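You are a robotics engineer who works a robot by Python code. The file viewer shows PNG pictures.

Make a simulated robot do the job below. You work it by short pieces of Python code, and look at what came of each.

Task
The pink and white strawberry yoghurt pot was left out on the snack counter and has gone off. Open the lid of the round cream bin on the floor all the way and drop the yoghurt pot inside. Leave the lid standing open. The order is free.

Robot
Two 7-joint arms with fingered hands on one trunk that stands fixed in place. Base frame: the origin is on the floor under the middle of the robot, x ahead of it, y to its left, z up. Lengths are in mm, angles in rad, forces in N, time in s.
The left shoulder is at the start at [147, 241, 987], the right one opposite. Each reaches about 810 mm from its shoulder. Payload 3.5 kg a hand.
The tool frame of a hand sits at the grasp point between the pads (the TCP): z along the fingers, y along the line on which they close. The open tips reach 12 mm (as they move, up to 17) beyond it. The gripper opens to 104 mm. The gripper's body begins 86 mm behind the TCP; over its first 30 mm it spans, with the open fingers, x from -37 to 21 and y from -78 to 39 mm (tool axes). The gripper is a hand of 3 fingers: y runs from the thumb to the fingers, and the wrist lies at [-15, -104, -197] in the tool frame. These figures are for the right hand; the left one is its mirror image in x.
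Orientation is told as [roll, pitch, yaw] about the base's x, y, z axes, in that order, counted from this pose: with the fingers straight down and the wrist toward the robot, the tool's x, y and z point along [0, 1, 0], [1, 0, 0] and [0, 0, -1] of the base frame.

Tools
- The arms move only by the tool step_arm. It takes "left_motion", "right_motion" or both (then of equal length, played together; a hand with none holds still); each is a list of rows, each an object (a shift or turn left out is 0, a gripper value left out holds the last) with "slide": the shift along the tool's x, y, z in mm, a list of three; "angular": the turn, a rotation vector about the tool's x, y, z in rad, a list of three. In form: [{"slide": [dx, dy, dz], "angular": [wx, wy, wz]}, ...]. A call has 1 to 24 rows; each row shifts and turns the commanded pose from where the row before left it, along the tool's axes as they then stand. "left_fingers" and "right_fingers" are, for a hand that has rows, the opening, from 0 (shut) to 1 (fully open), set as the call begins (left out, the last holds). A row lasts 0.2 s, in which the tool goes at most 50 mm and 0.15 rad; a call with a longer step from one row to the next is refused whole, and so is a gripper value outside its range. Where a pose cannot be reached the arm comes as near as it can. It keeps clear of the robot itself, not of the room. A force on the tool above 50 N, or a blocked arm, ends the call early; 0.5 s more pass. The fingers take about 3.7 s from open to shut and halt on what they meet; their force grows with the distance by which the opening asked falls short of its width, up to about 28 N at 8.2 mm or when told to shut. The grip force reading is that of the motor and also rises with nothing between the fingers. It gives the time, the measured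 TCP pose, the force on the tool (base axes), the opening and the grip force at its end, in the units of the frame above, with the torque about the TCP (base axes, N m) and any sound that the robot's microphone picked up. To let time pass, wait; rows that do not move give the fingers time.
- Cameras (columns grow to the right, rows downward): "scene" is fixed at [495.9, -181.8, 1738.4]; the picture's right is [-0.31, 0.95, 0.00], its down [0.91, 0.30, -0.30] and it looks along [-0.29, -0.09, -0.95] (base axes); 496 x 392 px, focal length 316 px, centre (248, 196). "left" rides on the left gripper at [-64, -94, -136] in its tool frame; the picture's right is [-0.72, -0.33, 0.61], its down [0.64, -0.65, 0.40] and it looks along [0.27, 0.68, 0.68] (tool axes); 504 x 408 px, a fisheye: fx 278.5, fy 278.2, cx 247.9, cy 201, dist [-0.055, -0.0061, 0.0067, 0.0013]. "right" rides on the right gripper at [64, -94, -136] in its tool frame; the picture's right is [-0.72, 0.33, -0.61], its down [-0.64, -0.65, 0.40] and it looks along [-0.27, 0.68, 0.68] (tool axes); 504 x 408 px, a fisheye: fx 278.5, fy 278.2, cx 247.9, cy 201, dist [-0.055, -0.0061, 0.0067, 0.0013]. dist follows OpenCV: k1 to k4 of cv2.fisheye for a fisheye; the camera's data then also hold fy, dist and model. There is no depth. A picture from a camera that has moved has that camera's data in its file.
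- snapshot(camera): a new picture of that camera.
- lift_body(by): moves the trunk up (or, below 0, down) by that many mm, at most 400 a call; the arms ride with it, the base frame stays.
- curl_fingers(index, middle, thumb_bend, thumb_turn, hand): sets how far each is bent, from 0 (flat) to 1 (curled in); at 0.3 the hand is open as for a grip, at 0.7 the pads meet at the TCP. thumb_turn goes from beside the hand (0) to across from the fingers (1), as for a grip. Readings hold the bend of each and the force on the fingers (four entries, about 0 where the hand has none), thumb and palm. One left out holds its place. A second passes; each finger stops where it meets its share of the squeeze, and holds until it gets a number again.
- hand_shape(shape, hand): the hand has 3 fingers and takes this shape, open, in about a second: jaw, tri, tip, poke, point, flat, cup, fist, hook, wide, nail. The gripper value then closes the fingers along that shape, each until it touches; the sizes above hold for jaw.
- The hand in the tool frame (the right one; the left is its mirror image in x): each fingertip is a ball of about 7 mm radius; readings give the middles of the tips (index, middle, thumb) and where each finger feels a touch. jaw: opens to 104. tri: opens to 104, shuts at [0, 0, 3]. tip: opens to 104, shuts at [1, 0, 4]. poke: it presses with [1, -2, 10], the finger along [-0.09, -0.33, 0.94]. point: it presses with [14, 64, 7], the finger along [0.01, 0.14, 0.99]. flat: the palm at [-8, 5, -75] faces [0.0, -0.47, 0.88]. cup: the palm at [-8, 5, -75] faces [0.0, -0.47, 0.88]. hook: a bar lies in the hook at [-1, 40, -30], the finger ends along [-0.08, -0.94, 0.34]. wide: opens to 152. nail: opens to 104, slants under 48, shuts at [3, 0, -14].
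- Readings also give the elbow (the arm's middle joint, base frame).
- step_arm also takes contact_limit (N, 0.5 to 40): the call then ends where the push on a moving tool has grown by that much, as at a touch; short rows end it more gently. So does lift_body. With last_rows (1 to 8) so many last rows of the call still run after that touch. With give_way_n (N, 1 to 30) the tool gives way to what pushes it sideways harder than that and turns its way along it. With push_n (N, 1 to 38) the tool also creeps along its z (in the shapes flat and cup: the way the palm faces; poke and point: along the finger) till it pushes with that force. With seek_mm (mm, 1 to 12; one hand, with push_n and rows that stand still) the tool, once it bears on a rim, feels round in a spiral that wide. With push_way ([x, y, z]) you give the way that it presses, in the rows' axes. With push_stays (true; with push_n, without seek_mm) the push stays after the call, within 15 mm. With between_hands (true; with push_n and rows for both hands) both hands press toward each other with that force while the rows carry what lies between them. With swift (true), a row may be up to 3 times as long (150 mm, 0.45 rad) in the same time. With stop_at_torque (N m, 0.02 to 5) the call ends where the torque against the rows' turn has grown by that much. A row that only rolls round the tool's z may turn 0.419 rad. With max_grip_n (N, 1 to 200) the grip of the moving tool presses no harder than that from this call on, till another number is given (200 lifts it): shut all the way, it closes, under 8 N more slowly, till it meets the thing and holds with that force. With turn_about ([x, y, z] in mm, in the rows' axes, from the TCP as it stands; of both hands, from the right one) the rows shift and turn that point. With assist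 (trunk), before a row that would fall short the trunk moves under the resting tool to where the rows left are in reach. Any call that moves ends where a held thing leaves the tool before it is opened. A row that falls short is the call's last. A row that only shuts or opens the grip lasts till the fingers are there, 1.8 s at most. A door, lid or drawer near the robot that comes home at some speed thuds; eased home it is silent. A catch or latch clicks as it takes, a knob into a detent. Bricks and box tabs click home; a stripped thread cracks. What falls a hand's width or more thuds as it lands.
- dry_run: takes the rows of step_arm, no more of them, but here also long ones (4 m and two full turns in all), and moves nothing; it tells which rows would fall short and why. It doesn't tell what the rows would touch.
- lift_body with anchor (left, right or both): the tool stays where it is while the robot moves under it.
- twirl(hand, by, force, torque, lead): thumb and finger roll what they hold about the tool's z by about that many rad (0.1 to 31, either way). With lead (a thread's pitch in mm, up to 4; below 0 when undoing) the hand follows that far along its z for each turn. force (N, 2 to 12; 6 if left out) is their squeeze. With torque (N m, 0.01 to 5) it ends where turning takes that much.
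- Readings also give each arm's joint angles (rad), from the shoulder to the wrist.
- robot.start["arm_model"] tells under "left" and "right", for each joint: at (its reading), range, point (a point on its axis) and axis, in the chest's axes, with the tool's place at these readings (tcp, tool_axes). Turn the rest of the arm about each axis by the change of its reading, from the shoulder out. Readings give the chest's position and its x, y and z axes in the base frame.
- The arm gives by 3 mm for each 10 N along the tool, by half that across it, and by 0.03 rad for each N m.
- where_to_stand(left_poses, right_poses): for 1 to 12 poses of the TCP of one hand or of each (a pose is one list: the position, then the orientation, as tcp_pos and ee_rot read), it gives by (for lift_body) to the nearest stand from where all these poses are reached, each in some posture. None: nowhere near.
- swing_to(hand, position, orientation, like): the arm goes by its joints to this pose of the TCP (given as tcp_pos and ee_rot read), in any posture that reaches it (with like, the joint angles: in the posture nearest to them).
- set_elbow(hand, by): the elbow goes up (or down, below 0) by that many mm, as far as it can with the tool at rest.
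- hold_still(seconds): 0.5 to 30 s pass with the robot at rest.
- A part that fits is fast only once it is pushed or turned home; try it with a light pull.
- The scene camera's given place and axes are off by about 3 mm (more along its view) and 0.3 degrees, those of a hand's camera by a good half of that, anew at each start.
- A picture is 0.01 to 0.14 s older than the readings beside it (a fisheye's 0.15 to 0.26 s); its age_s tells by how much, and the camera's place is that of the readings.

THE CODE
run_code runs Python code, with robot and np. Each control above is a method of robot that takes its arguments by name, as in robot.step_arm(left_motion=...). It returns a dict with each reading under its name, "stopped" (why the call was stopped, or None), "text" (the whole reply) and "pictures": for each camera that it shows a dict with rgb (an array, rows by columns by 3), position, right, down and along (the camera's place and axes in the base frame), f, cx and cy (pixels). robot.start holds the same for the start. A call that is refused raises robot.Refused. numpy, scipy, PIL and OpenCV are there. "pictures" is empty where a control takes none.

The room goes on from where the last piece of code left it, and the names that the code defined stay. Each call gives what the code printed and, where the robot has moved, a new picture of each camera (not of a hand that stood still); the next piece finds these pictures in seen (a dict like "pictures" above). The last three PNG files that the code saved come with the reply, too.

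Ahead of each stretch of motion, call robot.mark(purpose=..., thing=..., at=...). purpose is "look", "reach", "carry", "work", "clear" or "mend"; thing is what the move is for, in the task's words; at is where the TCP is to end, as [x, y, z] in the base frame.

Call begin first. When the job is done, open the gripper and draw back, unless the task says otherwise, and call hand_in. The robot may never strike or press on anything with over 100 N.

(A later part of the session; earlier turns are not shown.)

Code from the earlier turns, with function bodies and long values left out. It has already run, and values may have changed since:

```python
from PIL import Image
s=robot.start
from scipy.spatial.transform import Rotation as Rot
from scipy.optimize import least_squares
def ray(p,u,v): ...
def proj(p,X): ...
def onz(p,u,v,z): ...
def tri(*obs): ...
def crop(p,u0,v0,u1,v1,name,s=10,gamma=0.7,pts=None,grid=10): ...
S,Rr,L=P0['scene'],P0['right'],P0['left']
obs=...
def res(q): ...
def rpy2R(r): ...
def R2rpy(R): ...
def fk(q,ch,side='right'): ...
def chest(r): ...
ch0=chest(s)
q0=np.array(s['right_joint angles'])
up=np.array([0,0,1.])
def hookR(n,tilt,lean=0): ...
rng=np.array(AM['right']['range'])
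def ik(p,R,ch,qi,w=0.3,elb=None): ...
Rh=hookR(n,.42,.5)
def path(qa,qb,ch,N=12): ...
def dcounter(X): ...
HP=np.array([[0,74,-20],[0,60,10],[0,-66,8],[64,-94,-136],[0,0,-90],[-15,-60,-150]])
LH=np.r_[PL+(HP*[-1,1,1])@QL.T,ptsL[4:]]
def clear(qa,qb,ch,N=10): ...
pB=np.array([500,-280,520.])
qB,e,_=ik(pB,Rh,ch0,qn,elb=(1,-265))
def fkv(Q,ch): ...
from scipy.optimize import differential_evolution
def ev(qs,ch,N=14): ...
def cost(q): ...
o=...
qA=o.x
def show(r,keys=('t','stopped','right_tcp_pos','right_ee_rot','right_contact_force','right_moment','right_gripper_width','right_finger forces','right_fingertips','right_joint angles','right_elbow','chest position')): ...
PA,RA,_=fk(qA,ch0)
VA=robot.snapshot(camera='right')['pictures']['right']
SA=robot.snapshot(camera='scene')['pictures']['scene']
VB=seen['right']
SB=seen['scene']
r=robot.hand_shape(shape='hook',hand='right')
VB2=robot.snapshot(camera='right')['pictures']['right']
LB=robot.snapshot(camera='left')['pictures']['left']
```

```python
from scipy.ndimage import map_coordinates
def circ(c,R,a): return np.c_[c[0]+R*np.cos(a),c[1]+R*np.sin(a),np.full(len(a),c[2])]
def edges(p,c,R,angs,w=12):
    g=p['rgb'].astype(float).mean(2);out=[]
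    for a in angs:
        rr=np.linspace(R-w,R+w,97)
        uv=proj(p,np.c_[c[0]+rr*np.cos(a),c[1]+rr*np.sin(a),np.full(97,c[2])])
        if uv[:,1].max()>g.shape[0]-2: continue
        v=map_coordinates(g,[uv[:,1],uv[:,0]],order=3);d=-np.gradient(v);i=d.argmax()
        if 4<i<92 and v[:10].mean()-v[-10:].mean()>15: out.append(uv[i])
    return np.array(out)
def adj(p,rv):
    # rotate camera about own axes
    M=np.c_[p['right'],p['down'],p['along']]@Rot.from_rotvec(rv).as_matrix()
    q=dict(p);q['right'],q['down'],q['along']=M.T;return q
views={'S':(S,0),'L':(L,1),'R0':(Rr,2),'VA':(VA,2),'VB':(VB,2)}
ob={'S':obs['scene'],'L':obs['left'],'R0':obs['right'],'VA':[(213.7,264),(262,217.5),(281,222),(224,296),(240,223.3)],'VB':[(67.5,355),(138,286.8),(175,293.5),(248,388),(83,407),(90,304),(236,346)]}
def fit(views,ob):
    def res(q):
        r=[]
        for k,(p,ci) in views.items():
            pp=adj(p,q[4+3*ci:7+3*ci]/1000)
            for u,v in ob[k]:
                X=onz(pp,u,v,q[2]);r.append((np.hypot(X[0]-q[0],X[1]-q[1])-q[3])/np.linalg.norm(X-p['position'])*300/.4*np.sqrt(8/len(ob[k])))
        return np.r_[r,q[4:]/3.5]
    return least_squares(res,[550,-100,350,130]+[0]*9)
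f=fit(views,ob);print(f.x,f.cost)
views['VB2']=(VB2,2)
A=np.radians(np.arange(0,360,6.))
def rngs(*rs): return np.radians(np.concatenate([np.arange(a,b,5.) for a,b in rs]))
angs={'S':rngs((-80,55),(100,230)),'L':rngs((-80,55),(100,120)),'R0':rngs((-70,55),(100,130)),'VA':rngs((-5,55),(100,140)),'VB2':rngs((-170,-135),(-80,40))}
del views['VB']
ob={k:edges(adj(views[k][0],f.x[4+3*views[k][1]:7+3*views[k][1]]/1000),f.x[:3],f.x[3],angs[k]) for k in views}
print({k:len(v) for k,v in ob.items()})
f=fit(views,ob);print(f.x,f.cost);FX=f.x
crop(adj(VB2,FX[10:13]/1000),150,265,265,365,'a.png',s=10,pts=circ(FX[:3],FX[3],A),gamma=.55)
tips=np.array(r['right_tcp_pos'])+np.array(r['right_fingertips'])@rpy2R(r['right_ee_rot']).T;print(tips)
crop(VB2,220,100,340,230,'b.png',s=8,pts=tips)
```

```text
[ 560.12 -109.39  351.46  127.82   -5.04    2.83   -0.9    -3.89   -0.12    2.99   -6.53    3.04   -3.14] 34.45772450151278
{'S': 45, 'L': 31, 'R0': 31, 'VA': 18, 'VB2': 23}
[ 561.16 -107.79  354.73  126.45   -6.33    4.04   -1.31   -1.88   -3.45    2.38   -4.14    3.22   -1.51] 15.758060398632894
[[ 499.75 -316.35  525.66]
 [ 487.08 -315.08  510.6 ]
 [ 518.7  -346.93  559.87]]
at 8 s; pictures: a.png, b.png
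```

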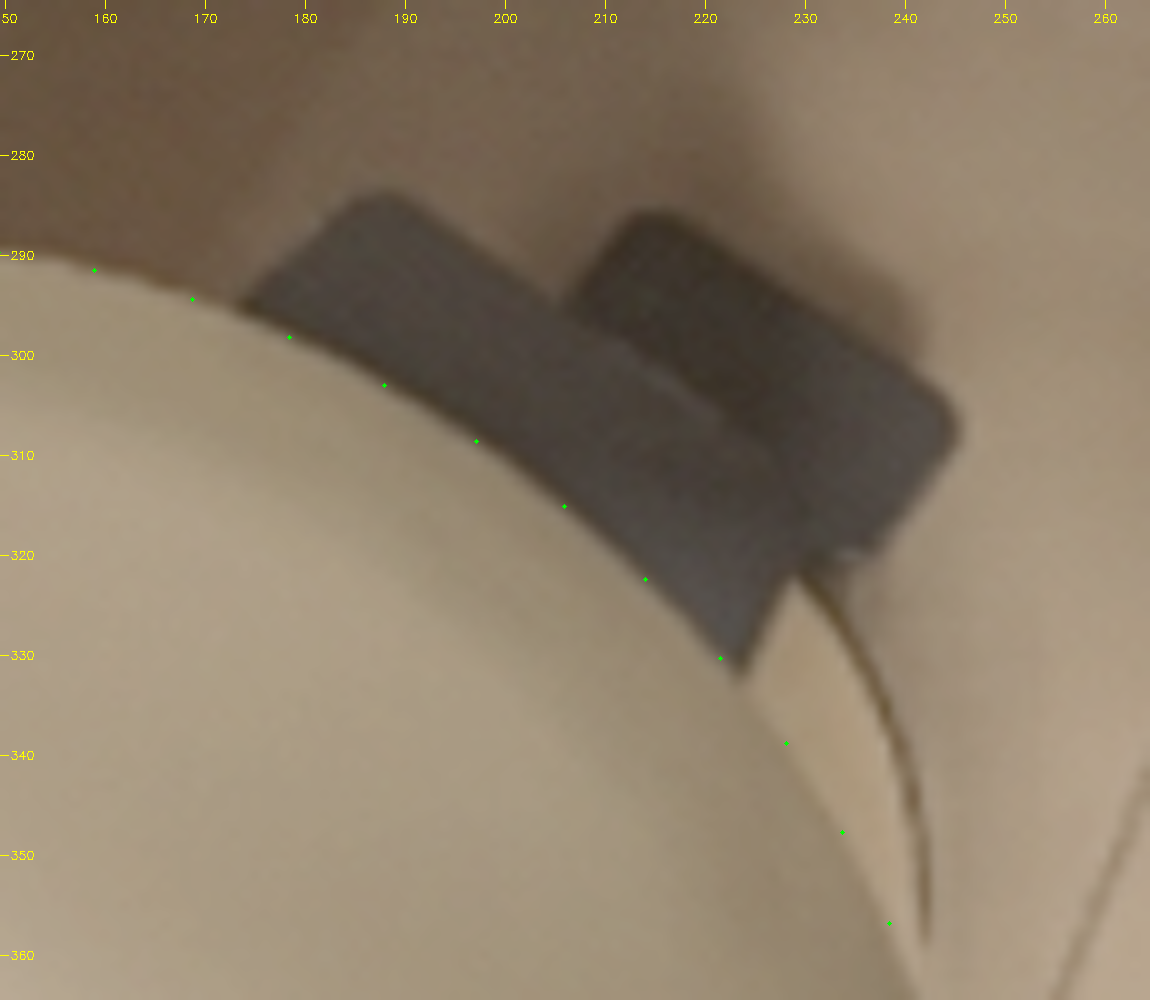

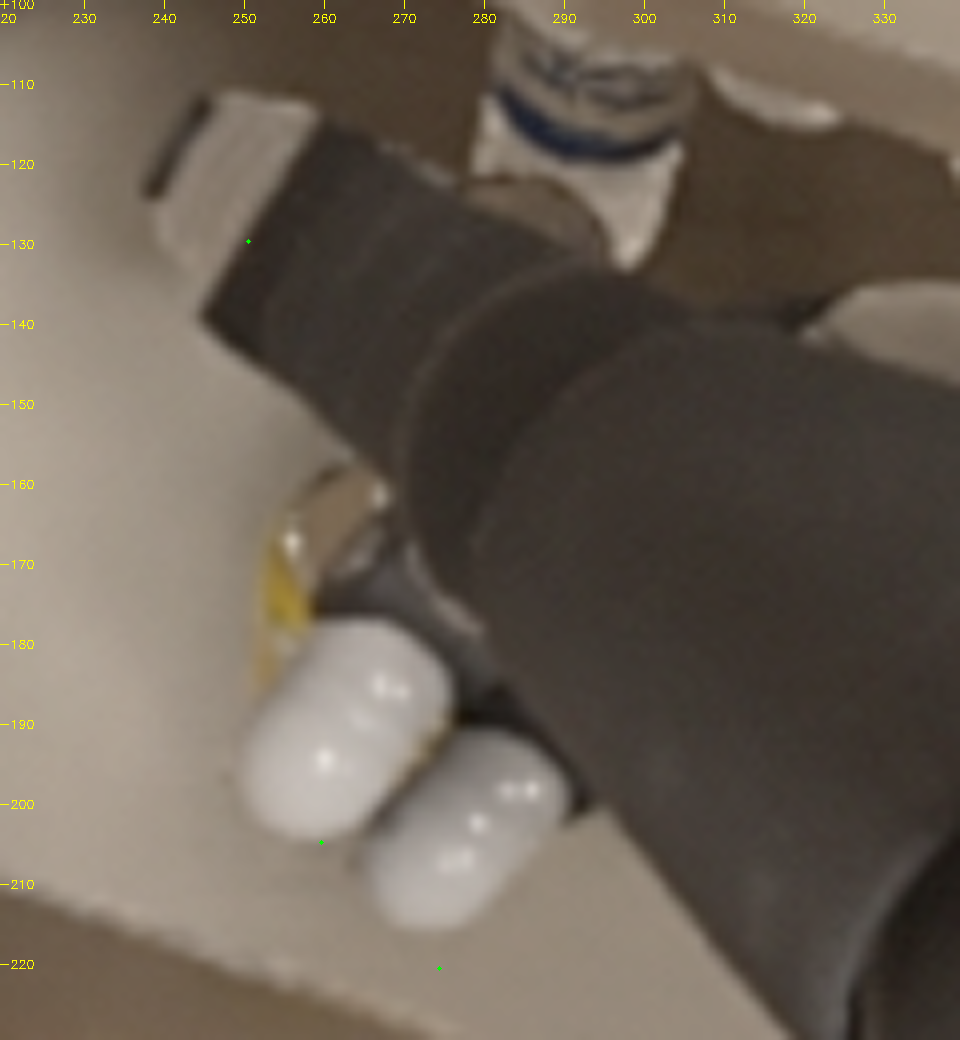

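```python
cR=lambda p:adj(p,FX[10:13]/1000);cL=lambda p:adj(p,FX[7:10]/1000);cS=lambda p:adj(p,FX[4:7]/1000)
V=cR(VB2)
print('tab root +x',tri((V,173,294.8),(cL(L),450.5,235.2),(cR(Rr),76,249)))
print('tab root -x',tri((V,223.7,332.7),(cL(L),459,256),(cR(Rr),60,262)))
print('tab cor +x',tri((V,187.5,283),(cL(L),456,233.3),(cR(Rr),78,255.5)))
print('tab cor -x',tri((V,230.5,315.5),(cL(L),464.3,252),(cR(Rr),65,266.3)))
print('pedal',tri((V,246,307),(cL(L),463.5,269.7),(cR(Rr),66,287.2)))
for z in(345,355,365):
    T=np.array([onz(V,*uv,z) for uv in[(173,294.8),(223.7,332.7),(191,284.5),(205,294.5),(221,306.5),(200,309.7)]]);print(z,T[:,:2].round(1).tolist())
print('hinge',tri((cL(L),384.5,271.5),(cS(S),280.5,340.5),(cR(VA),231.8,229.2)),tri((cL(L),390.7,292),(cS(S),289.2,324.5),(cR(VA),216.3,251.3)))
print(onz(cR(VA),231.8,229.2,350),onz(cR(VA),216.3,251.3,350),onz(cL(L),384.5,271.5,350),onz(cL(L),390.7,292,350))
tj=np.array(s['right_tcp_pos'])+np.array(s['right_fingertips'])@rpy2R(s['right_ee_rot']).T
crop(Rr,160,130,340,370,'a.png',s=5,pts=tj)
crop(cS(seen['scene']),190,240,260,310,'b.png',s=14,pts=tips,gamma=.55)
crop(cS(S),105,180,175,265,'c.png',s=12,pts=tj,gamma=.55)
```

```text
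tab root +x (array([ 567.9, -236. ,  360.3]), [0.4, 1.3, 1.4])
tab root -x (array([ 495.5, -217.3,  357.3]), [1.9, 1.3, 1.7])
tab cor +x (array([ 558.1, -255.6,  355.1]), [1.2, 0.7, 0.9])
tab cor -x (array([ 495.1, -239.7,  353.5]), [1.0, 1.2, 2.0])
pedal (array([ 476.7, -264.9,   35.9]), [2.2, 1.2, 3.0])
345 [[571.5, -235.1], [494.7, -214.6], [555.1, -257.1], [533.8, -252.0], [509.7, -245.2], [532.5, -231.3]]
355 [[569.1, -235.4], [494.5, -215.5], [553.2, -256.8], [532.5, -251.9], [509.1, -245.3], [531.2, -231.7]]
365 [[566.7, -235.8], [494.3, -216.4], [551.2, -256.4], [531.2, -251.7], [508.5, -245.3], [529.9, -232.1]]
hinge (array([623.9,   2.3, 363.7]), [0.9, 0.5, 0.4]) (array([556.6,  20.1, 358.5]), [0.7, 0.6, 0.8])
[623.62   4.45 350.  ] [555.62  20.53 350.  ] [627.38   2.19 350.  ] [558.69  21.23 350.  ]
at 8 s; pictures: a.png, b.png, c.png
```

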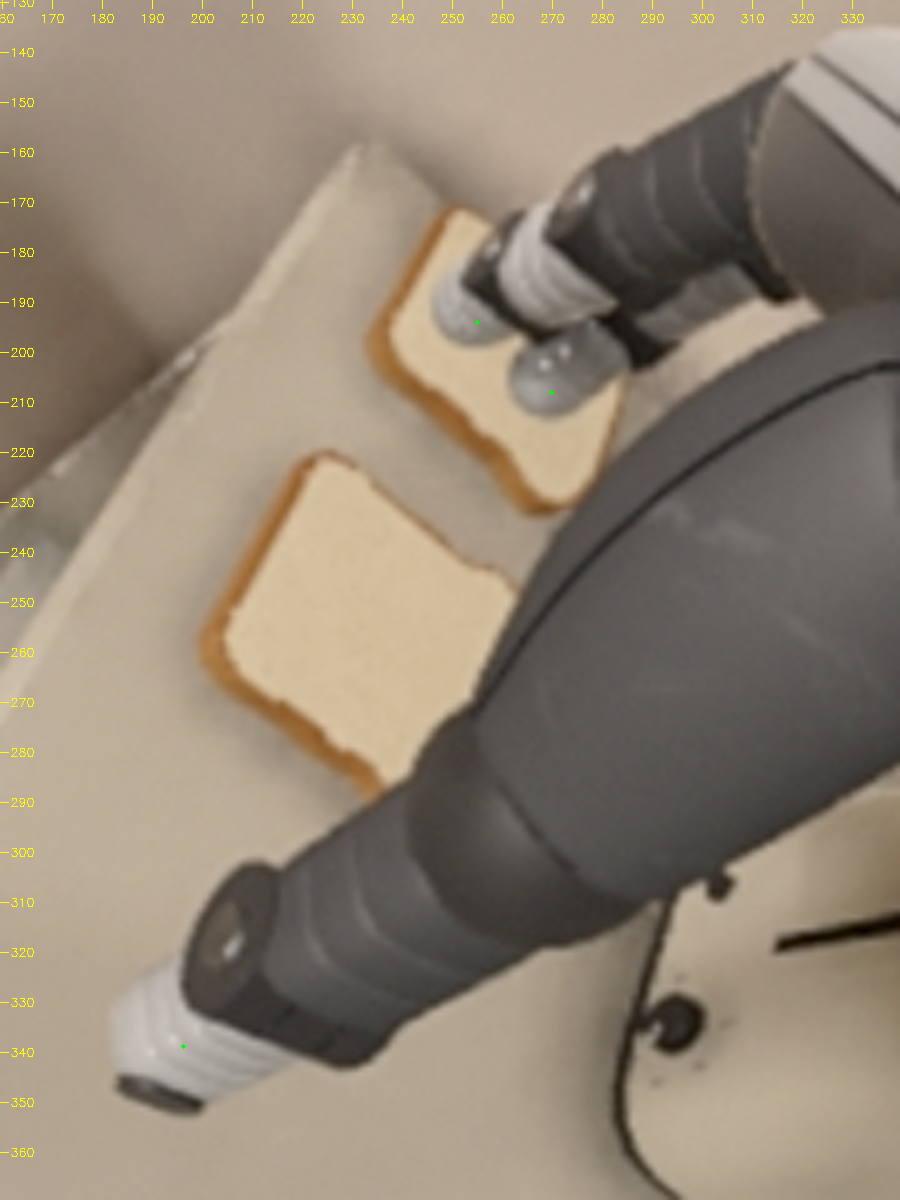

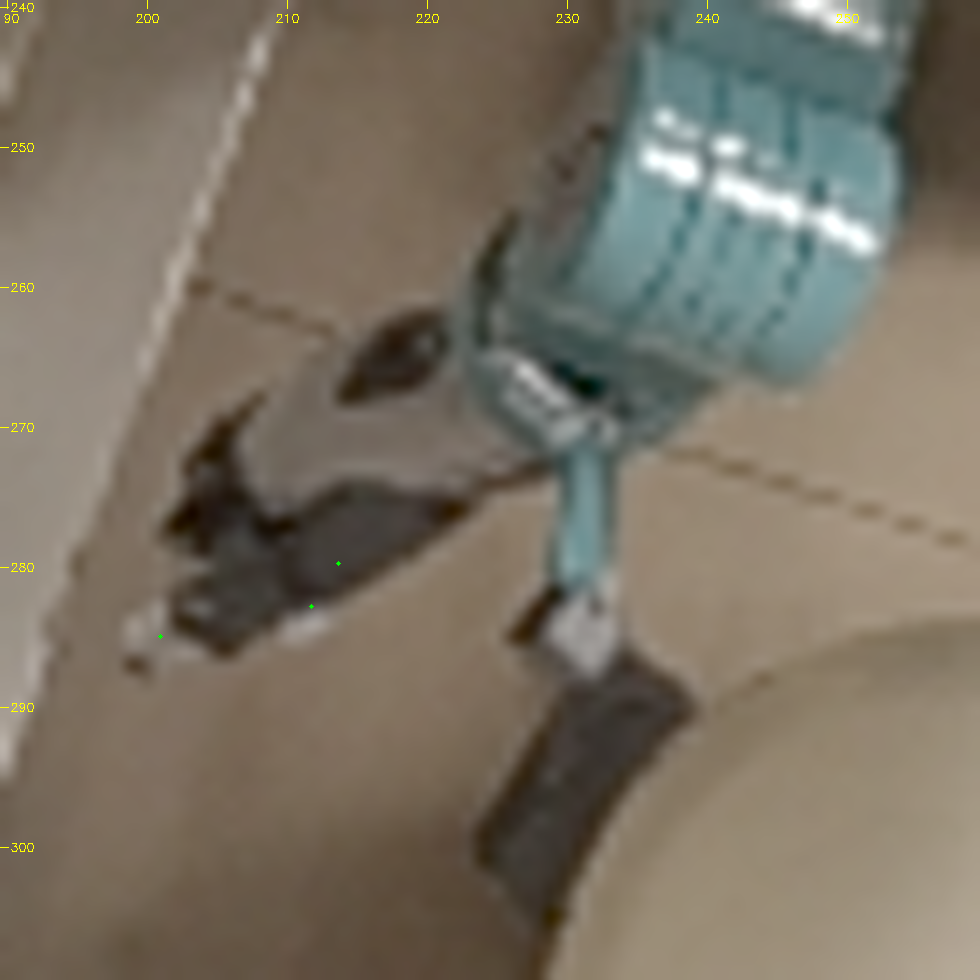

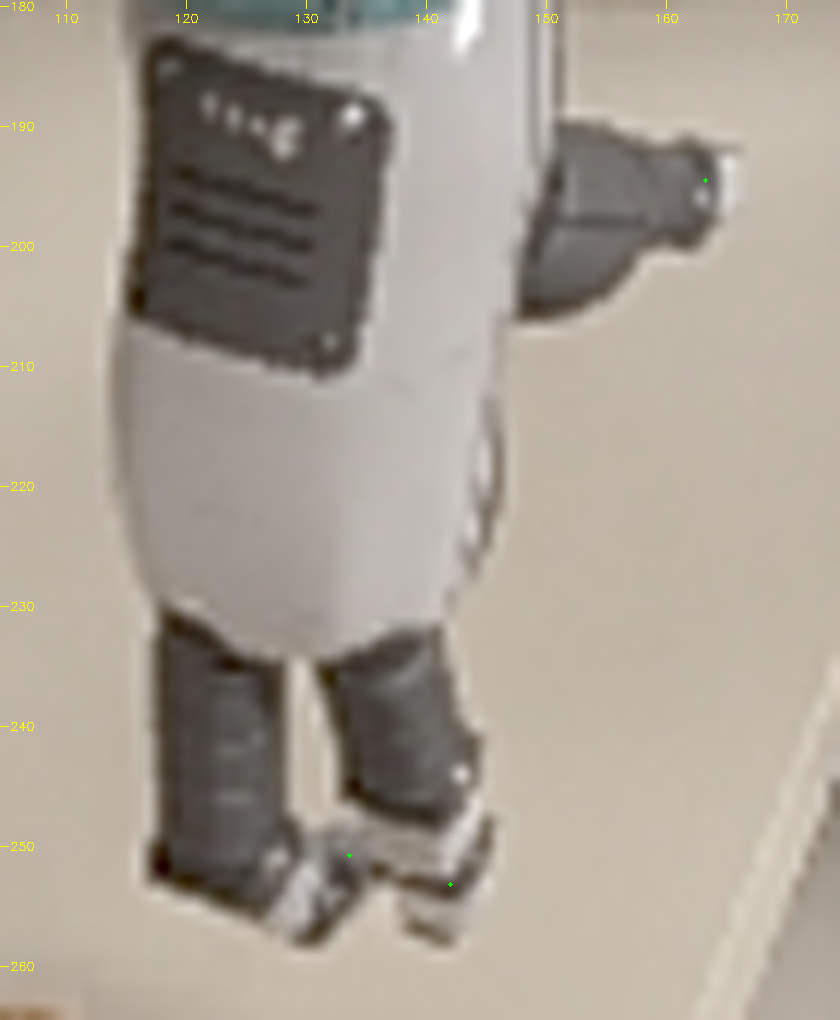

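```python
def pose(r): return np.array(r['right_tcp_pos']),rpy2R(r['right_ee_rot'])
def mkrows(p,R,way,step=35,astep=.12):
    rows=[]
    for p2,R2 in way:
        rv=Rot.from_matrix(R.T@R2).as_rotvec()
        N=max(1,int(np.ceil(np.linalg.norm(p2-p)/step)),int(np.ceil(np.linalg.norm(rv)/astep)))
        d=(p2-p)/N
        for i in range(N):
            rows.append({'slide':(R.T@d).tolist(),'angular':(rv/N).tolist()});R=R@Rot.from_rotvec(rv/N).as_matrix()
        p=p2
    return rows
C=np.array([561,-107.8,0]);n=np.array([-.248,-.969,0]);n/=np.linalg.norm(n);ax=np.cross(up,n)
Rh=hookR(n,.42,.45);TIP=np.array([8.3,33.7,-16.2])
def tipP(rad,z,R=None,lat=0): return C+n*rad+up*z+ax*lat-(Rh if R is None else R)@TIP
def loc(X): d=np.array(X)-C;return np.array([d@n,d@ax,d[2]]).round(1)
def tipnow(r): p,R=pose(r);return [loc(p+R@np.array(t)) for t in r['right_fingertips']]
print(tipnow(r))
tgt=tipP(163,339)
robot.mark(purpose='reach',thing='lid of the round cream bin',at=tgt.tolist())
p,R=pose(r)
rows=mkrows(p,R,[(tipP(172,385),Rh),(tipP(167,360),Rh),(tipP(164.5,346),Rh),(tgt,Rh)])
print(robot.dry_run(right_motion=rows)['text'])
r=robot.step_arm(right_motion=rows);show(r);print(tipnow(r))
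VC=robot.snapshot(camera='right')['pictures']['right']
p,R=pose(r);tips=p+np.array(r['right_fingertips'])@R.T
tabpts=np.array([C+n*146.5+ax*l+up*355 for l in np.linspace(-35,35,8)])
crop(cR(VC),130,90,380,330,'a.png',s=5,pts=np.r_[tips,tabpts,circ(FX[:3],FX[3],A)],gamma=.6)
```

```text
[array([217.2,  -7.6, 525.7]), array([219.1, -20.2, 510.6]), array([242.2,  18.3, 559.9])]
every row is in reach
right fingertips at the last pose, as now bent (base frame): [[519.0, -268.0, 338.0], [506.0, -266.0, 324.0], [539.0, -299.0, 371.0]]
{'t': 9.8, 'stopped': None, 'right_tcp_pos': [521.2, -229.4, 333.3], 'right_ee_rot': [0.487, 0.373, -1.635], 'right_contact_force': [0.0, 1.0, -0.2], 'right_moment': [-0.01, -0.01, 0.01], 'right_gripper_width': 40.1, 'right_finger forces': [0.1, 0.0, 0.1, 0.0, 0.0, 0.1], 'right_fingertips': [[8.5, 32.7, -15.8], [-10.0, 37.7, -9.5], [48.9, 48.8, -40.9]], 'right_joint angles': [0.464, 0.11, -0.445, 1.004, -0.419, -0.899, 2.567], 'right_elbow': [207.1, -259.9, 689.9], 'chest position': [128.3, -0.2, 994.0]}
   EXTRA {"right joints allow a turn about the tool's z of": [1.571, -1.047], 'the right forearm leant on something, up to 9 N': ''}
[array([164. ,  -1.4, 338.1]), array([166. , -14.7, 323. ]), array([189. ,  27.7, 370.5])]
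at 10 s; pictures: scene, right, a.png
```

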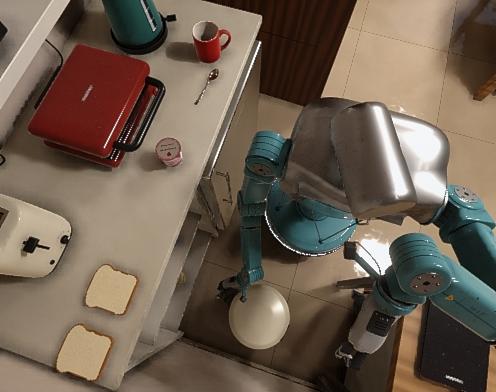

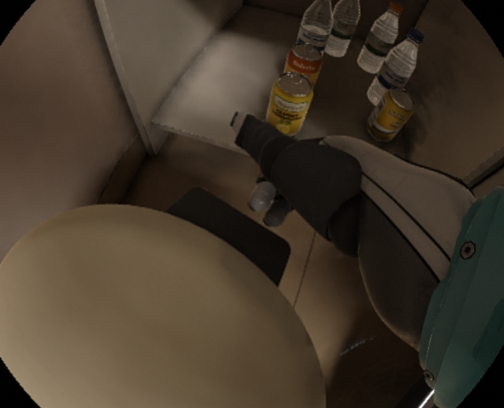

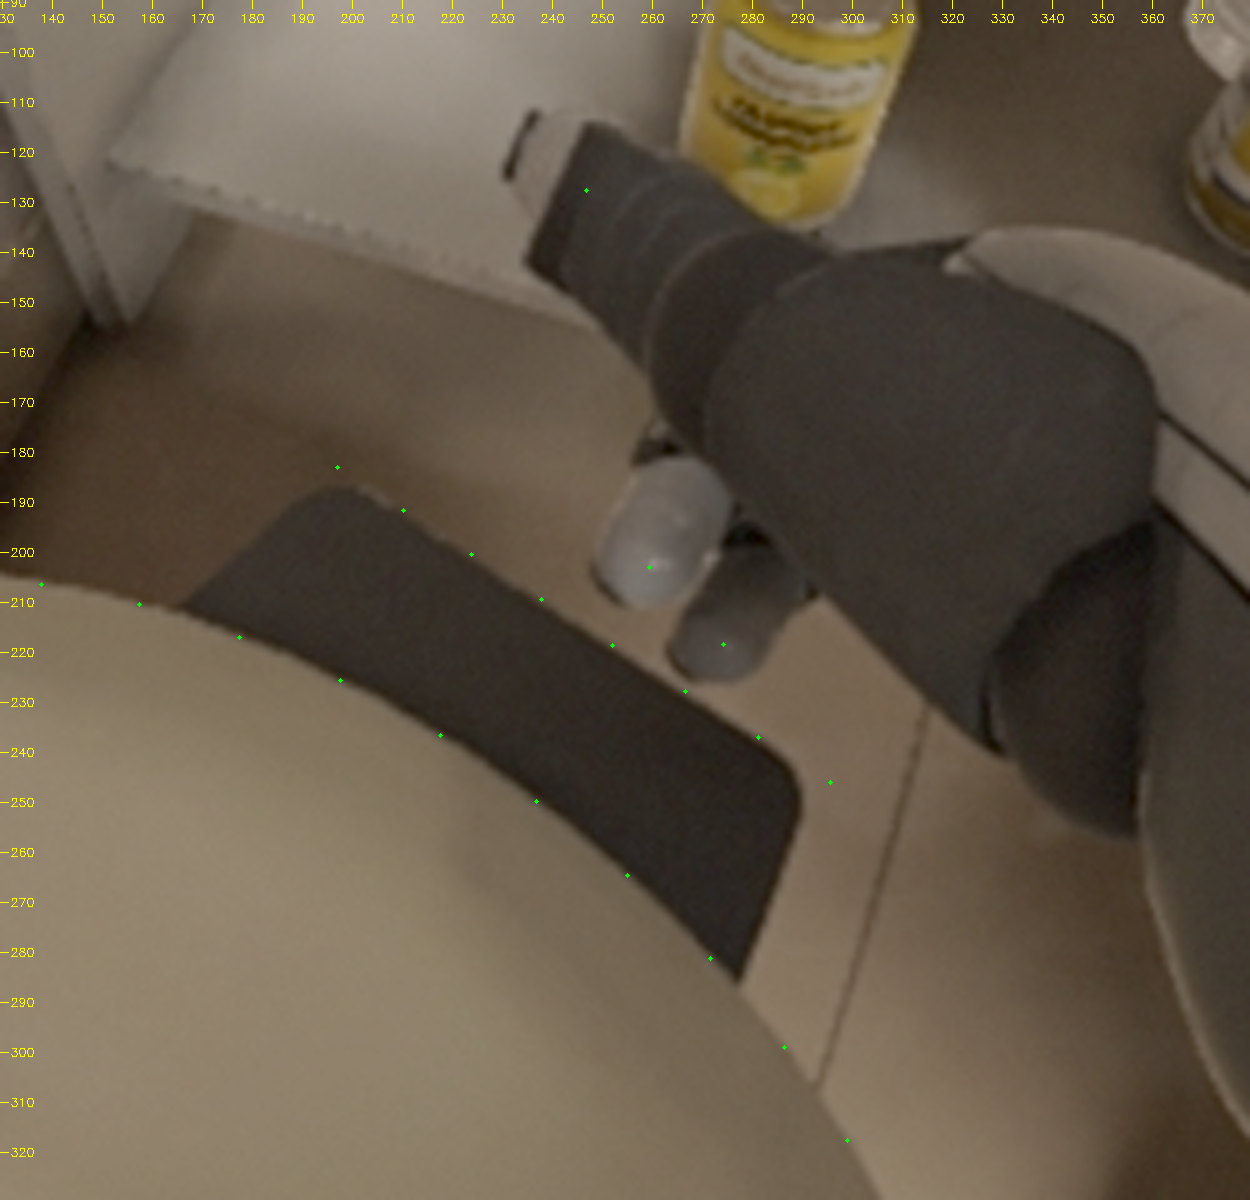

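```python
print(r['text'])
SC=seen['scene']
qC=np.array(r['right_joint angles']);chC=chest(r);_,_,ptsC=fk(qC,chC)
_,_,ptsB=fk(np.array([0.141,0.045,-0.04,1.979,-0.326,-1.346,1.918]),chC)
print(ptsC)
crop(cS(SC),190,130,310,320,'a.png',s=7,pts=ptsC,gamma=.6)
crop(cS(SB),190,130,310,320,'b.png',s=7,pts=ptsB,gamma=.6)
LC=robot.snapshot(camera='left')['pictures']['left']
crop(cL(LC),370,190,504,408,'c.png',s=6,pts=ptsC,gamma=.6)
for z in(850,800,750,700,600,550,500):print(z,onz(cS(S),227,173,z),onz(cS(S),230,201,z))
```

```text
t: 9.8
left_tcp_pos: [484.8, 21.9, 1080.8]
left_ee_rot: [0.001, -0.001, 0.003]
left_contact_force: [0.4, 0.3, 0.4]
left_moment: [-0.01, 0.02, -0.02]
left_gripper_width: 103.8
left_gripper_force: 0.1
left_shape: jaw
left_bend: [0.3, 0.3, 0.3, 0.97]
left_finger forces: [0.0, 0.1, 0.1, 0.0, 0.0, 0.0]
left_fingertips: [[-6.4, 59.2, 3.2], [10.9, 60.5, 3.8], [-0.1, -59.2, 2.6]]
left_joint angles: [2.457, 0.229, -1.114, 1.703, 1.501, -2.011, 1.431]
left_elbow: [401.3, 284.5, 1146.0]
right_tcp_pos: [521.2, -229.4, 333.3]
right_ee_rot: [0.487, 0.373, -1.635]
right_contact_force: [0.0, 1.0, -0.2]
right_moment: [-0.01, -0.01, 0.01]
right_gripper_width: 40.1
right_gripper_force: 0.0
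right_shape: hook
right_bend: [0.59, 0.52, 0.76, 0.14]
right_finger forces: [0.1, 0.0, 0.1, 0.0, 0.0, 0.1]
right_fingertips: [[8.5, 32.7, -15.8], [-10.0, 37.7, -9.5], [48.9, 48.8, -40.9]]
right_joint angles: [0.464, 0.11, -0.445, 1.004, -0.419, -0.899, 2.567]
right_elbow: [207.1, -259.9, 689.9]
right joints allow a turn about the tool's z of: [1.571, -1.047]
the right forearm leant on something, up to 9 N
trunk travel left (down, up): [-88.0, 666.0]
chest position: [128.3, -0.2, 994.0]
chest axes: [[0.9346, 0.0, -0.3556], [0.0, 1.0, 0.0], [0.3556, 0.0, 0.9346]]
[[ 146.99 -173.7   986.89]
 [ 146.99 -240.7   986.89]
 [ 156.05 -250.64  897.39]
 [ 202.99 -261.47  689.8 ]
 [ 264.12 -243.79  621.17]
 [ 418.47 -186.65  527.63]
 [ 437.87 -204.65  479.42]]
850 [ 184.18 -346.21  850.  ] [ 264.49 -308.92  850.  ]
800 [ 166.64 -355.47  800.  ] [ 251.46 -316.08  800.  ]
750 [ 149.1  -364.72  750.  ] [ 238.44 -323.23  750.  ]
700 [ 131.55 -373.97  700.  ] [ 225.41 -330.38  700.  ]
600 [  96.47 -392.48  600.  ] [ 199.37 -344.69  600.  ]
550 [  78.92 -401.73  550.  ] [ 186.34 -351.85  550.  ]
500 [  61.38 -410.99  500.  ] [ 173.32 -359.    500.  ]
at 10 s; pictures: a.png, b.png, c.png
```

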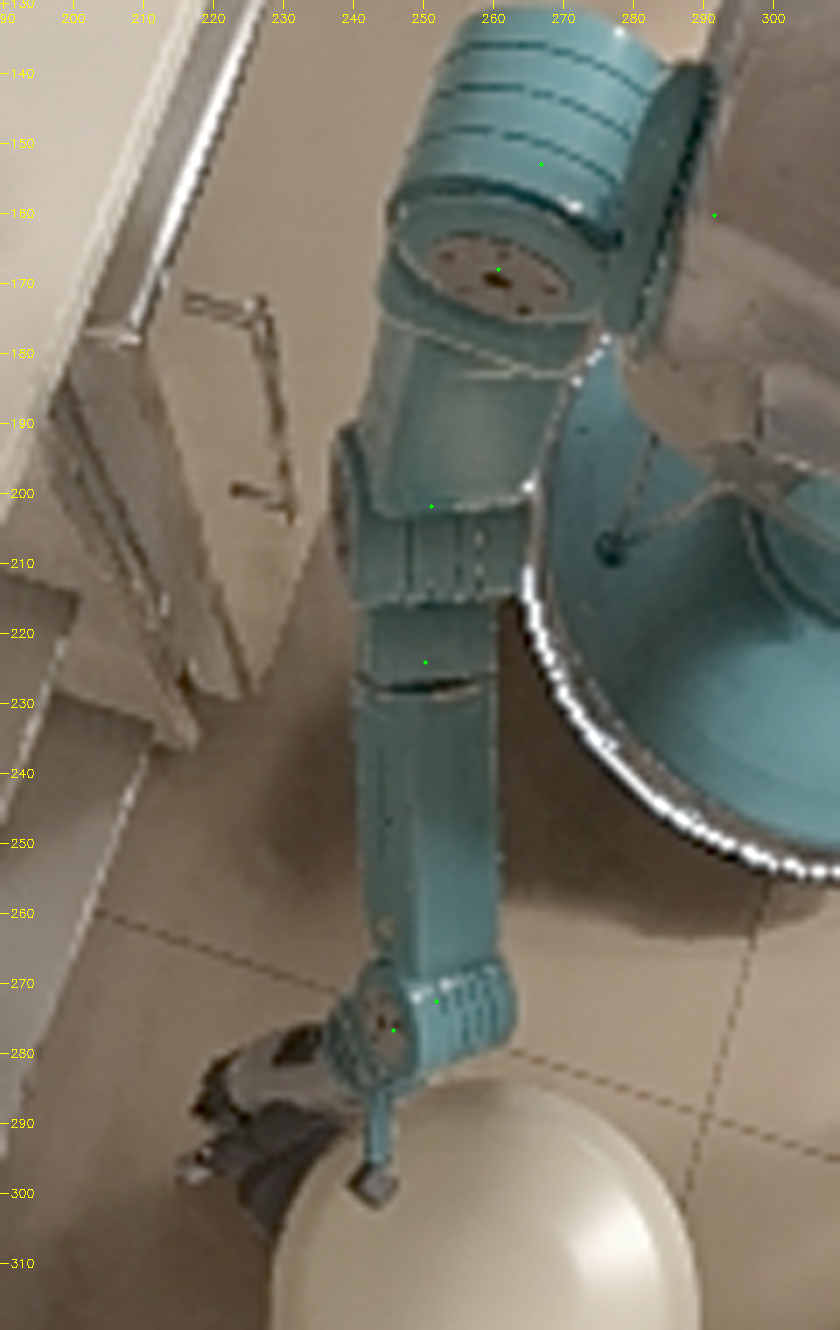

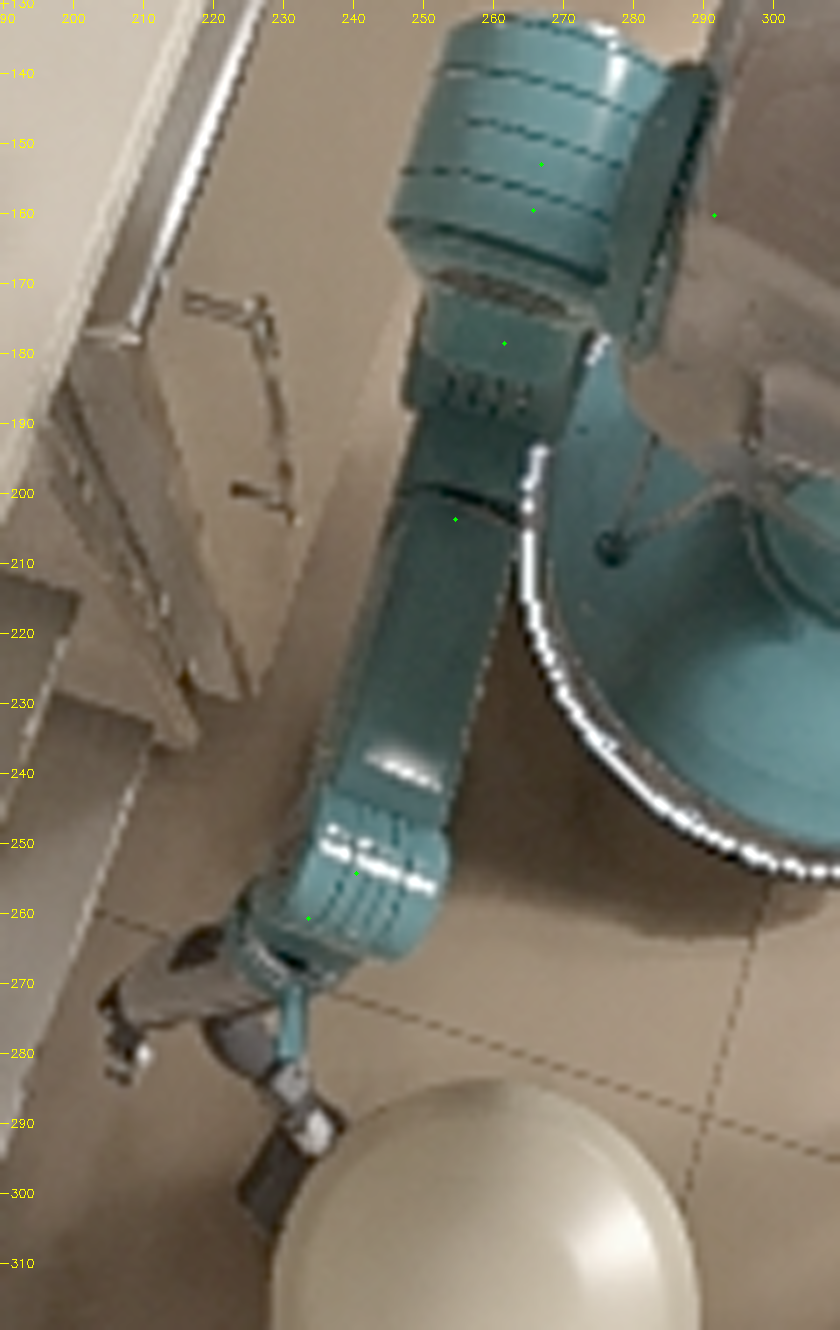

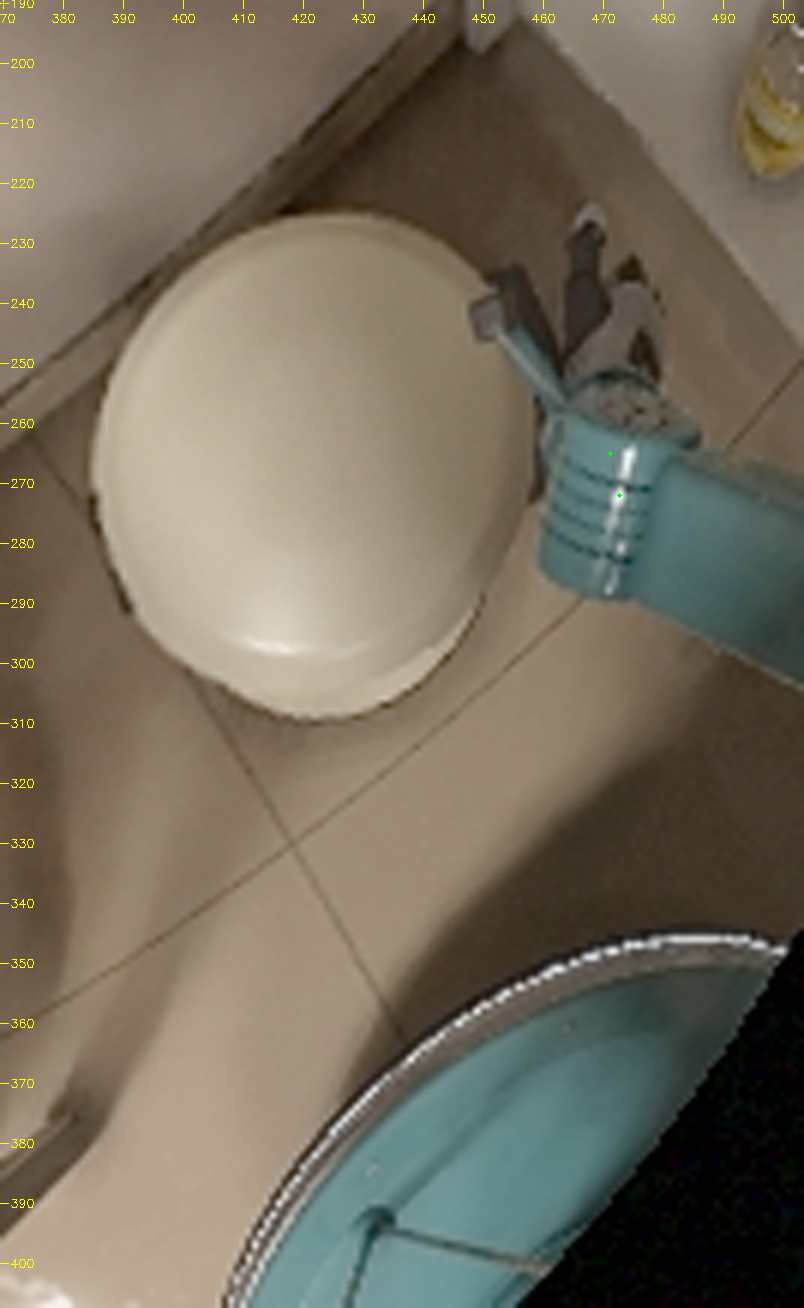

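```python
def jac(q,ch):
    Q=np.r_[[q],q+np.eye(7)*1e-5];P,R,_=fkv(Q,ch)
    return np.r_[((P[1:]-P[0])/1e-5).T,((Rot.from_matrix(R[1:])*Rot.from_matrix(R[0]).inv()).as_rotvec()/1e-5).T*300],P[0],R[0]
def follow(q,ch,way,sub=4,pr=True):
    q=q.copy();p,R,_=fk(q,ch)
    for p2,R2 in way:
        rv=Rot.from_matrix(R.T@R2).as_rotvec()
        for t in np.linspace(0,1,sub+1)[1:]:
            pt=p+(p2-p)*t;Rt=R@Rot.from_rotvec(rv*t).as_matrix()
            for _ in range(4):
                J,P,Q=jac(q,ch);q+=np.linalg.pinv(J)@np.r_[pt-P,Rot.from_matrix(Rt@Q.T).as_rotvec()*300]
        p,R=p2,R2;pts=fk(q,ch)[2]
        if pr: print(p2.round(),q,'elb',pts[3].round(),'wr',pts[5].round())
    return q
qb=np.array([0.141,0.045,-0.04,1.979,-0.326,-1.346,1.918])
follow(qb,chC,[(pB+(tgt-pB)*t,Rh) for t in np.linspace(.2,1,5)])
HR,HZ=-124,352
def arcP(th,rho,R,off=-8):
    return tipP(HR+rho*np.cos(th)-off*np.sin(th),HZ+rho*np.sin(th)+off*np.cos(th),R)
for name,lean,tilt in[('const',lambda d:.45,lambda d:.42),('less lean',lambda d:np.interp(d,[0,25,100],[.4,.25,.35]),lambda d:np.interp(d,[0,100],[.45,.8]))]:
    print(name);way=[(tipP(136,338),Rh)]
    for d in range(0,111,10):
        R=hookR(n,tilt(d),lean(d));way.append((arcP(np.radians(d),259,R),R))
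    follow(qC,chC,way)
V=cR(VC)
print(tri((V,166,210.8),(cR(VB2),173,294.8),(cL(L),450.5,235.2)),tri((V,277.3,286.5),(cR(VB2),223.7,332.7),(cL(L),459,256)))
print(tri((V,197.5,185),(cR(VB2),187.5,282.3),(cL(L),456,233.3)),tri((V,292.5,244.5),(cL(L),464.3,252),(cR(Rr),65,266.3)))
```

```text
[ 505. -270.  483.] [ 0.19  0.01 -0.05  1.82 -0.36 -1.3   1.97] elb [ 122. -243.  685.] wr [ 401. -228.  677.]
[ 509. -259.  446.] [ 0.21 -0.01 -0.07  1.66 -0.4  -1.18  2.03] elb [ 130. -237.  684.] wr [ 406. -217.  640.]
[ 514. -249.  409.] [ 0.26 -0.03 -0.08  1.48 -0.45 -1.06  2.11] elb [ 144. -231.  684.] wr [ 411. -207.  603.]
[ 518. -238.  372.] [ 0.32 -0.05 -0.09  1.27 -0.51 -0.94  2.2 ] elb [ 164. -224.  685.] wr [ 415. -196.  566.]
[ 523. -228.  334.] [ 0.42 -0.07 -0.09  1.   -0.6  -0.8   2.33] elb [ 192. -218.  688.] wr [ 420. -186.  528.]
const
[ 530. -202.  333.] [ 0.51  0.05 -0.46  0.93 -0.46 -0.9   2.6 ] elb [ 216. -243.  692.] wr [ 427. -160.  527.]
[ 530. -201.  339.] [ 0.49  0.06 -0.46  0.98 -0.45 -0.93  2.58] elb [ 212. -245.  691.] wr [ 427. -159.  533.]
[ 531. -198.  385.] [ 0.42  0.1  -0.45  1.26 -0.39 -1.11  2.48] elb [ 190. -257.  687.] wr [ 427. -156.  579.]
[ 533. -188.  429.] [ 0.39  0.1  -0.45  1.46 -0.38 -1.27  2.41] elb [ 182. -259.  686.] wr [ 430. -146.  623.]
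[ 538. -171.  470.] [ 0.4   0.08 -0.46  1.6  -0.38 -1.42  2.37] elb [ 184. -251.  686.] wr [ 434. -129.  664.]
[ 544. -147.  508.] [ 0.43  0.03 -0.49  1.68 -0.41 -1.55  2.34] elb [ 194. -236.  687.] wr [ 440. -105.  702.]
[ 551. -117.  541.] [ 0.49 -0.04 -0.52  1.7  -0.45 -1.66  2.32] elb [ 209. -214.  691.] wr [448. -75. 735.]
[560. -82. 568.] [ 0.56 -0.12 -0.56  1.67 -0.49 -1.74  2.33] elb [ 228. -188.  700.] wr [457. -40. 762.]
[570. -43. 588.] [ 0.63 -0.22 -0.6   1.58 -0.53 -1.78  2.35] elb [ 247. -159.  713.] wr [467.  -1. 782.]
[581.  -1. 601.] [ 0.71 -0.32 -0.62  1.44 -0.55 -1.78  2.4 ] elb [ 265. -129.  731.] wr [478.  41. 795.]
[592.  43. 606.] [ 0.81 -0.43 -0.62  1.23 -0.57 -1.75  2.48] elb [282. -99. 756.] wr [489.  84. 800.]
[603.  86. 604.] [ 0.93 -0.55 -0.59  0.93 -0.57 -1.65  2.59] elb [301. -69. 791.] wr [500. 128. 798.]
[614. 129. 594.] [ 43.04 -16.01  31.94 -72.19  -8.43  31.63  20.38] elb [ 436. -318. 1038.] wr [ 182. -229.  961.]
less lean
[ 530. -202.  333.] [ 0.51  0.05 -0.46  0.93 -0.46 -0.9   2.6 ] elb [ 216. -243.  692.] wr [ 427. -160.  527.]
[ 529. -200.  341.] [ 0.5   0.07 -0.45  1.01 -0.35 -0.95  2.49] elb [ 213. -250.  691.] wr [ 434. -168.  540.]
[ 529. -198.  388.] [ 0.44  0.13 -0.42  1.3  -0.21 -1.16  2.34] elb [ 197. -267.  689.] wr [ 444. -176.  593.]
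[ 532. -188.  433.] [ 0.44  0.14 -0.39  1.49 -0.11 -1.36  2.25] elb [ 197. -272.  690.] wr [ 456. -176.  644.]
[ 536. -171.  476.] [ 0.46  0.13 -0.38  1.62 -0.07 -1.51  2.22] elb [ 202. -269.  690.] wr [ 463. -168.  688.]
[ 541. -147.  515.] [ 0.48  0.1  -0.4   1.73 -0.07 -1.62  2.22] elb [ 209. -259.  691.] wr [ 464. -151.  725.]
[ 549. -117.  549.] [ 0.52  0.05 -0.42  1.78 -0.09 -1.7   2.23] elb [ 220. -243.  693.] wr [ 467. -128.  757.]
[557. -82. 577.] [ 0.57 -0.02 -0.46  1.79 -0.11 -1.75  2.25] elb [ 235. -222.  697.] wr [ 471. -100.  783.]
[567. -43. 599.] [ 0.63 -0.1  -0.5   1.75 -0.13 -1.77  2.28] elb [ 249. -198.  705.] wr [477. -68. 802.]
[577.  -1. 613.] [ 0.68 -0.18 -0.54  1.67 -0.16 -1.75  2.32] elb [ 262. -173.  715.] wr [483. -33. 814.]
[587.  42. 619.] [ 0.73 -0.26 -0.57  1.56 -0.18 -1.69  2.37] elb [ 273. -149.  727.] wr [490.   4. 817.]
[598.  85. 618.] [ 0.78 -0.34 -0.59  1.4  -0.2  -1.59  2.42] elb [ 283. -126.  741.] wr [497.  40. 812.]
[609. 128. 607.] [ 0.87 -0.43 -0.59  1.15 -0.23 -1.47  2.49] elb [298. -99. 766.] wr [507.  83. 802.]
(array([ 567.8, -235.4,  358.2]), [1.1, 0.5, 1.2]) (array([ 495.2, -215.5,  362.5]), [1.1, 1.1, 1.1])
(array([ 558.7, -257.2,  353. ]), [1.0, 0.5, 1.4]) (array([ 494.3, -240.1,  358. ]), [1.1, 1.8, 2.1])
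at 10 s; pictures: none, as the robot has not moved
```

```python
TIP=np.array([8.5,32.7,-15.8])
leanf=lambda d:np.interp(d,[0,9,30,70,110],[.27,.14,.14,.3,.35])
tiltf=lambda d:np.interp(d,[0,15,100],[.42,.44,.8])
def arcway(ds,rho=lambda d:259.5):
    w=[]
    for d in ds:
        R=hookR(n,tiltf(d),leanf(d));w.append((arcP(np.radians(d),rho(d),R),R))
    return w
R1=hookR(n,.42,.3)
way=[(tipP(136,339.5,R1),R1)]+arcway([0,3,6,9,12,15])
robot.mark(purpose='work',thing='lid of the round cream bin',at=way[-1][0].tolist())
p,R=pose(r);rows=mkrows(p,R,way,step=20,astep=.06)
print(robot.dry_run(right_motion=rows)['text'])
r=robot.step_arm(right_motion=rows,contact_limit=10);show(r);print(tipnow(r))
def lidpts(d,HR=HR,HZ=HZ):
    X=np.r_[tabpts,circ(FX[:3],FX[3],A)];H=C+n*HR+up*HZ
    return Rot.from_rotvec(-ax*np.radians(d)).apply(X-H)+H
VD=robot.snapshot(camera='right')['pictures']['right']
p,R=pose(r);tips=p+np.array(r['right_fingertips'])@R.T
crop(cR(VD),130,90,380,330,'a.png',s=4,pts=np.r_[tips,lidpts(15)],gamma=.6)
```

```text
every row is in reach
right fingertips at the last pose, as now bent (base frame): [[529.0, -233.0, 412.0], [513.0, -230.0, 402.0], [560.0, -266.0, 433.0]]
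{'t': 14.4, 'stopped': None, 'right_tcp_pos': [532.4, -195.8, 410.4], 'right_ee_rot': [0.15, 0.439, -1.763], 'right_contact_force': [-0.7, -0.6, -1.1], 'right_moment': [0.03, -0.01, -0.01], 'right_gripper_width': 39.8, 'right_finger forces': [1.0, 0.0, 0.0, 0.1, 0.0, 0.0], 'right_fingertips': [[6.9, 32.3, -17.2], [-10.0, 37.7, -9.5], [48.9, 48.8, -40.9]], 'right_joint angles': [0.593, 0.159, -0.482, 1.274, 0.003, -1.436, 2.283], 'right_elbow': [239.8, -275.5, 700.5], 'chest position': [128.2, -0.2, 994.1]}
   EXTRA {'right_touch': [[9.3, 28.9, -21.0], None, None], "right joints allow a turn about the tool's z of": [1.396, -3.316]}
[array([128.9,   0.5, 413. ]), array([130.4, -15. , 401.5]), array([154.2,  40. , 432.9])]
at 14 s; pictures: scene, right, a.png
```

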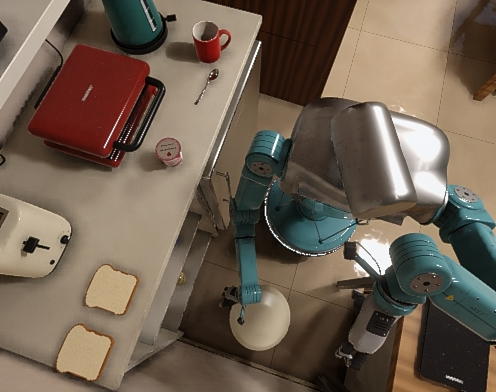

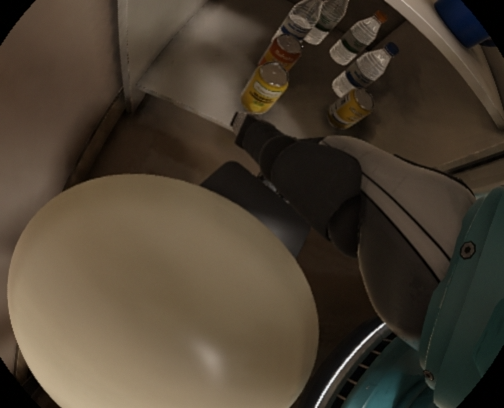

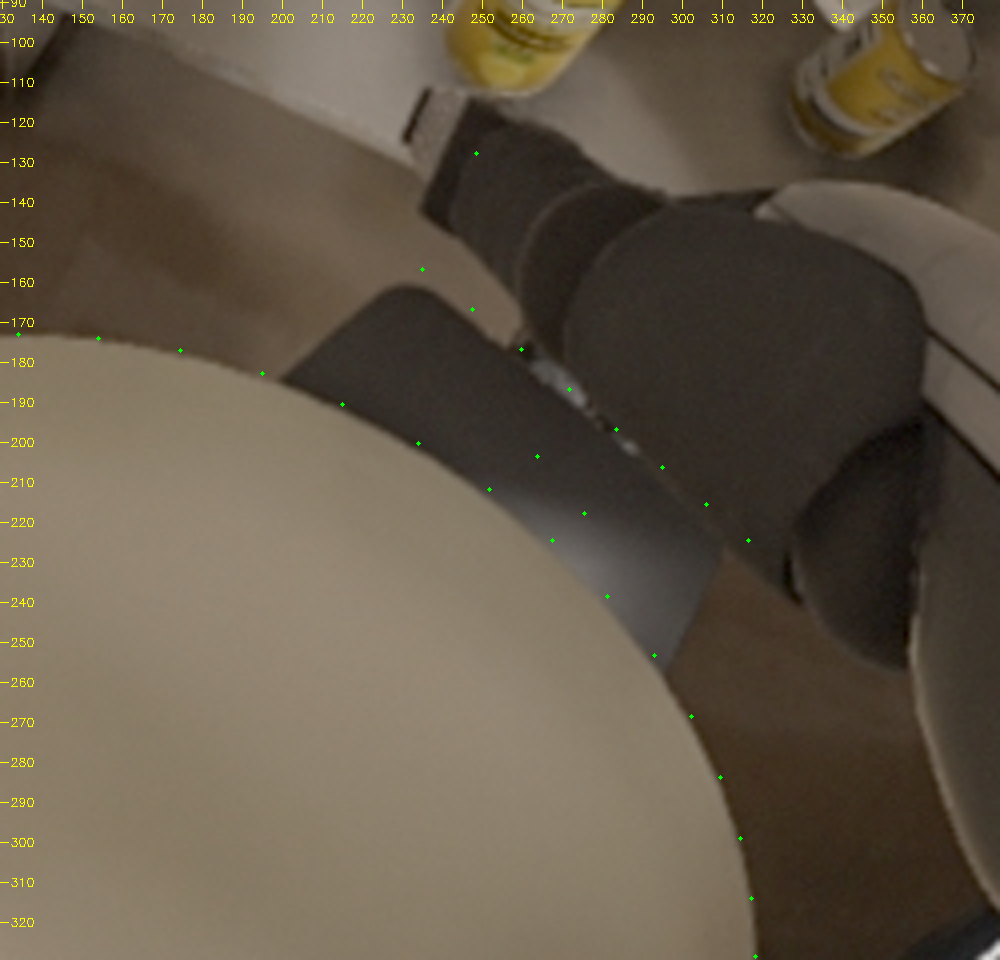

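```python
rho=lambda d:np.interp(d,[15,70],[259.5,255])
way=arcway([18,22,26.5,31,35.5,40,44.5,49,53.5,58,62,65.5,68,70],rho)
robot.mark(purpose='work',thing='lid of the round cream bin',at=way[-1][0].tolist())
p,R=pose(r);rows=mkrows(p,R,way,step=25,astep=.06)
d=robot.dry_run(right_motion=rows);print(d['text'])
if 'every row is in reach' in d:
    r=robot.step_arm(right_motion=rows);show(r);print(tipnow(r))
VE=robot.snapshot(camera='right')['pictures']['right']
p,R=pose(r);tips=p+np.array(r['right_fingertips'])@R.T
crop(cR(VE),80,90,380,380,'a.png',s=4,pts=np.r_[tips,lidpts(70)],gamma=.6)
SE=robot.snapshot(camera='scene')['pictures']['scene']
crop(cS(SE),210,250,330,380,'b.png',s=8,pts=lidpts(70))
```

```text
every row is in reach
right fingertips at the last pose, as now bent (base frame): [[565.0, -80.0, 589.0], [551.0, -75.0, 576.0], [593.0, -115.0, 610.0]]
{'t': 17.7, 'stopped': None, 'right_tcp_pos': [564.4, -43.3, 593.5], 'right_ee_rot': [0.388, 0.633, -1.577], 'right_contact_force': [0.3, 0.5, 0.0], 'right_moment': [-0.03, -0.01, 0.02], 'right_gripper_width': 39.8, 'right_finger forces': [0.1, 0.3, 0.0, 0.0, 0.0, 0.1], 'right_fingertips': [[6.9, 32.3, -17.2], [-10.0, 37.7, -9.5], [48.9, 48.8, -40.9]], 'right_joint angles': [0.726, 0.051, -0.677, 1.738, 0.037, -1.782, 2.482], 'right_elbow': [276.5, -236.5, 712.1], 'chest position': [128.3, -0.2, 994.1]}
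   EXTRA {'right_touch': [None, [-10.1, 30.5, -8.2], None], "right joints allow a turn about the tool's z of": [1.047, -6.283]}
[array([-27.4,  -3.9, 589.3]), array([-27.9, -17.1, 575.2]), array([ -0. ,  33.8, 610.1])]
at 18 s; pictures: scene, right, a.png, b.png
```

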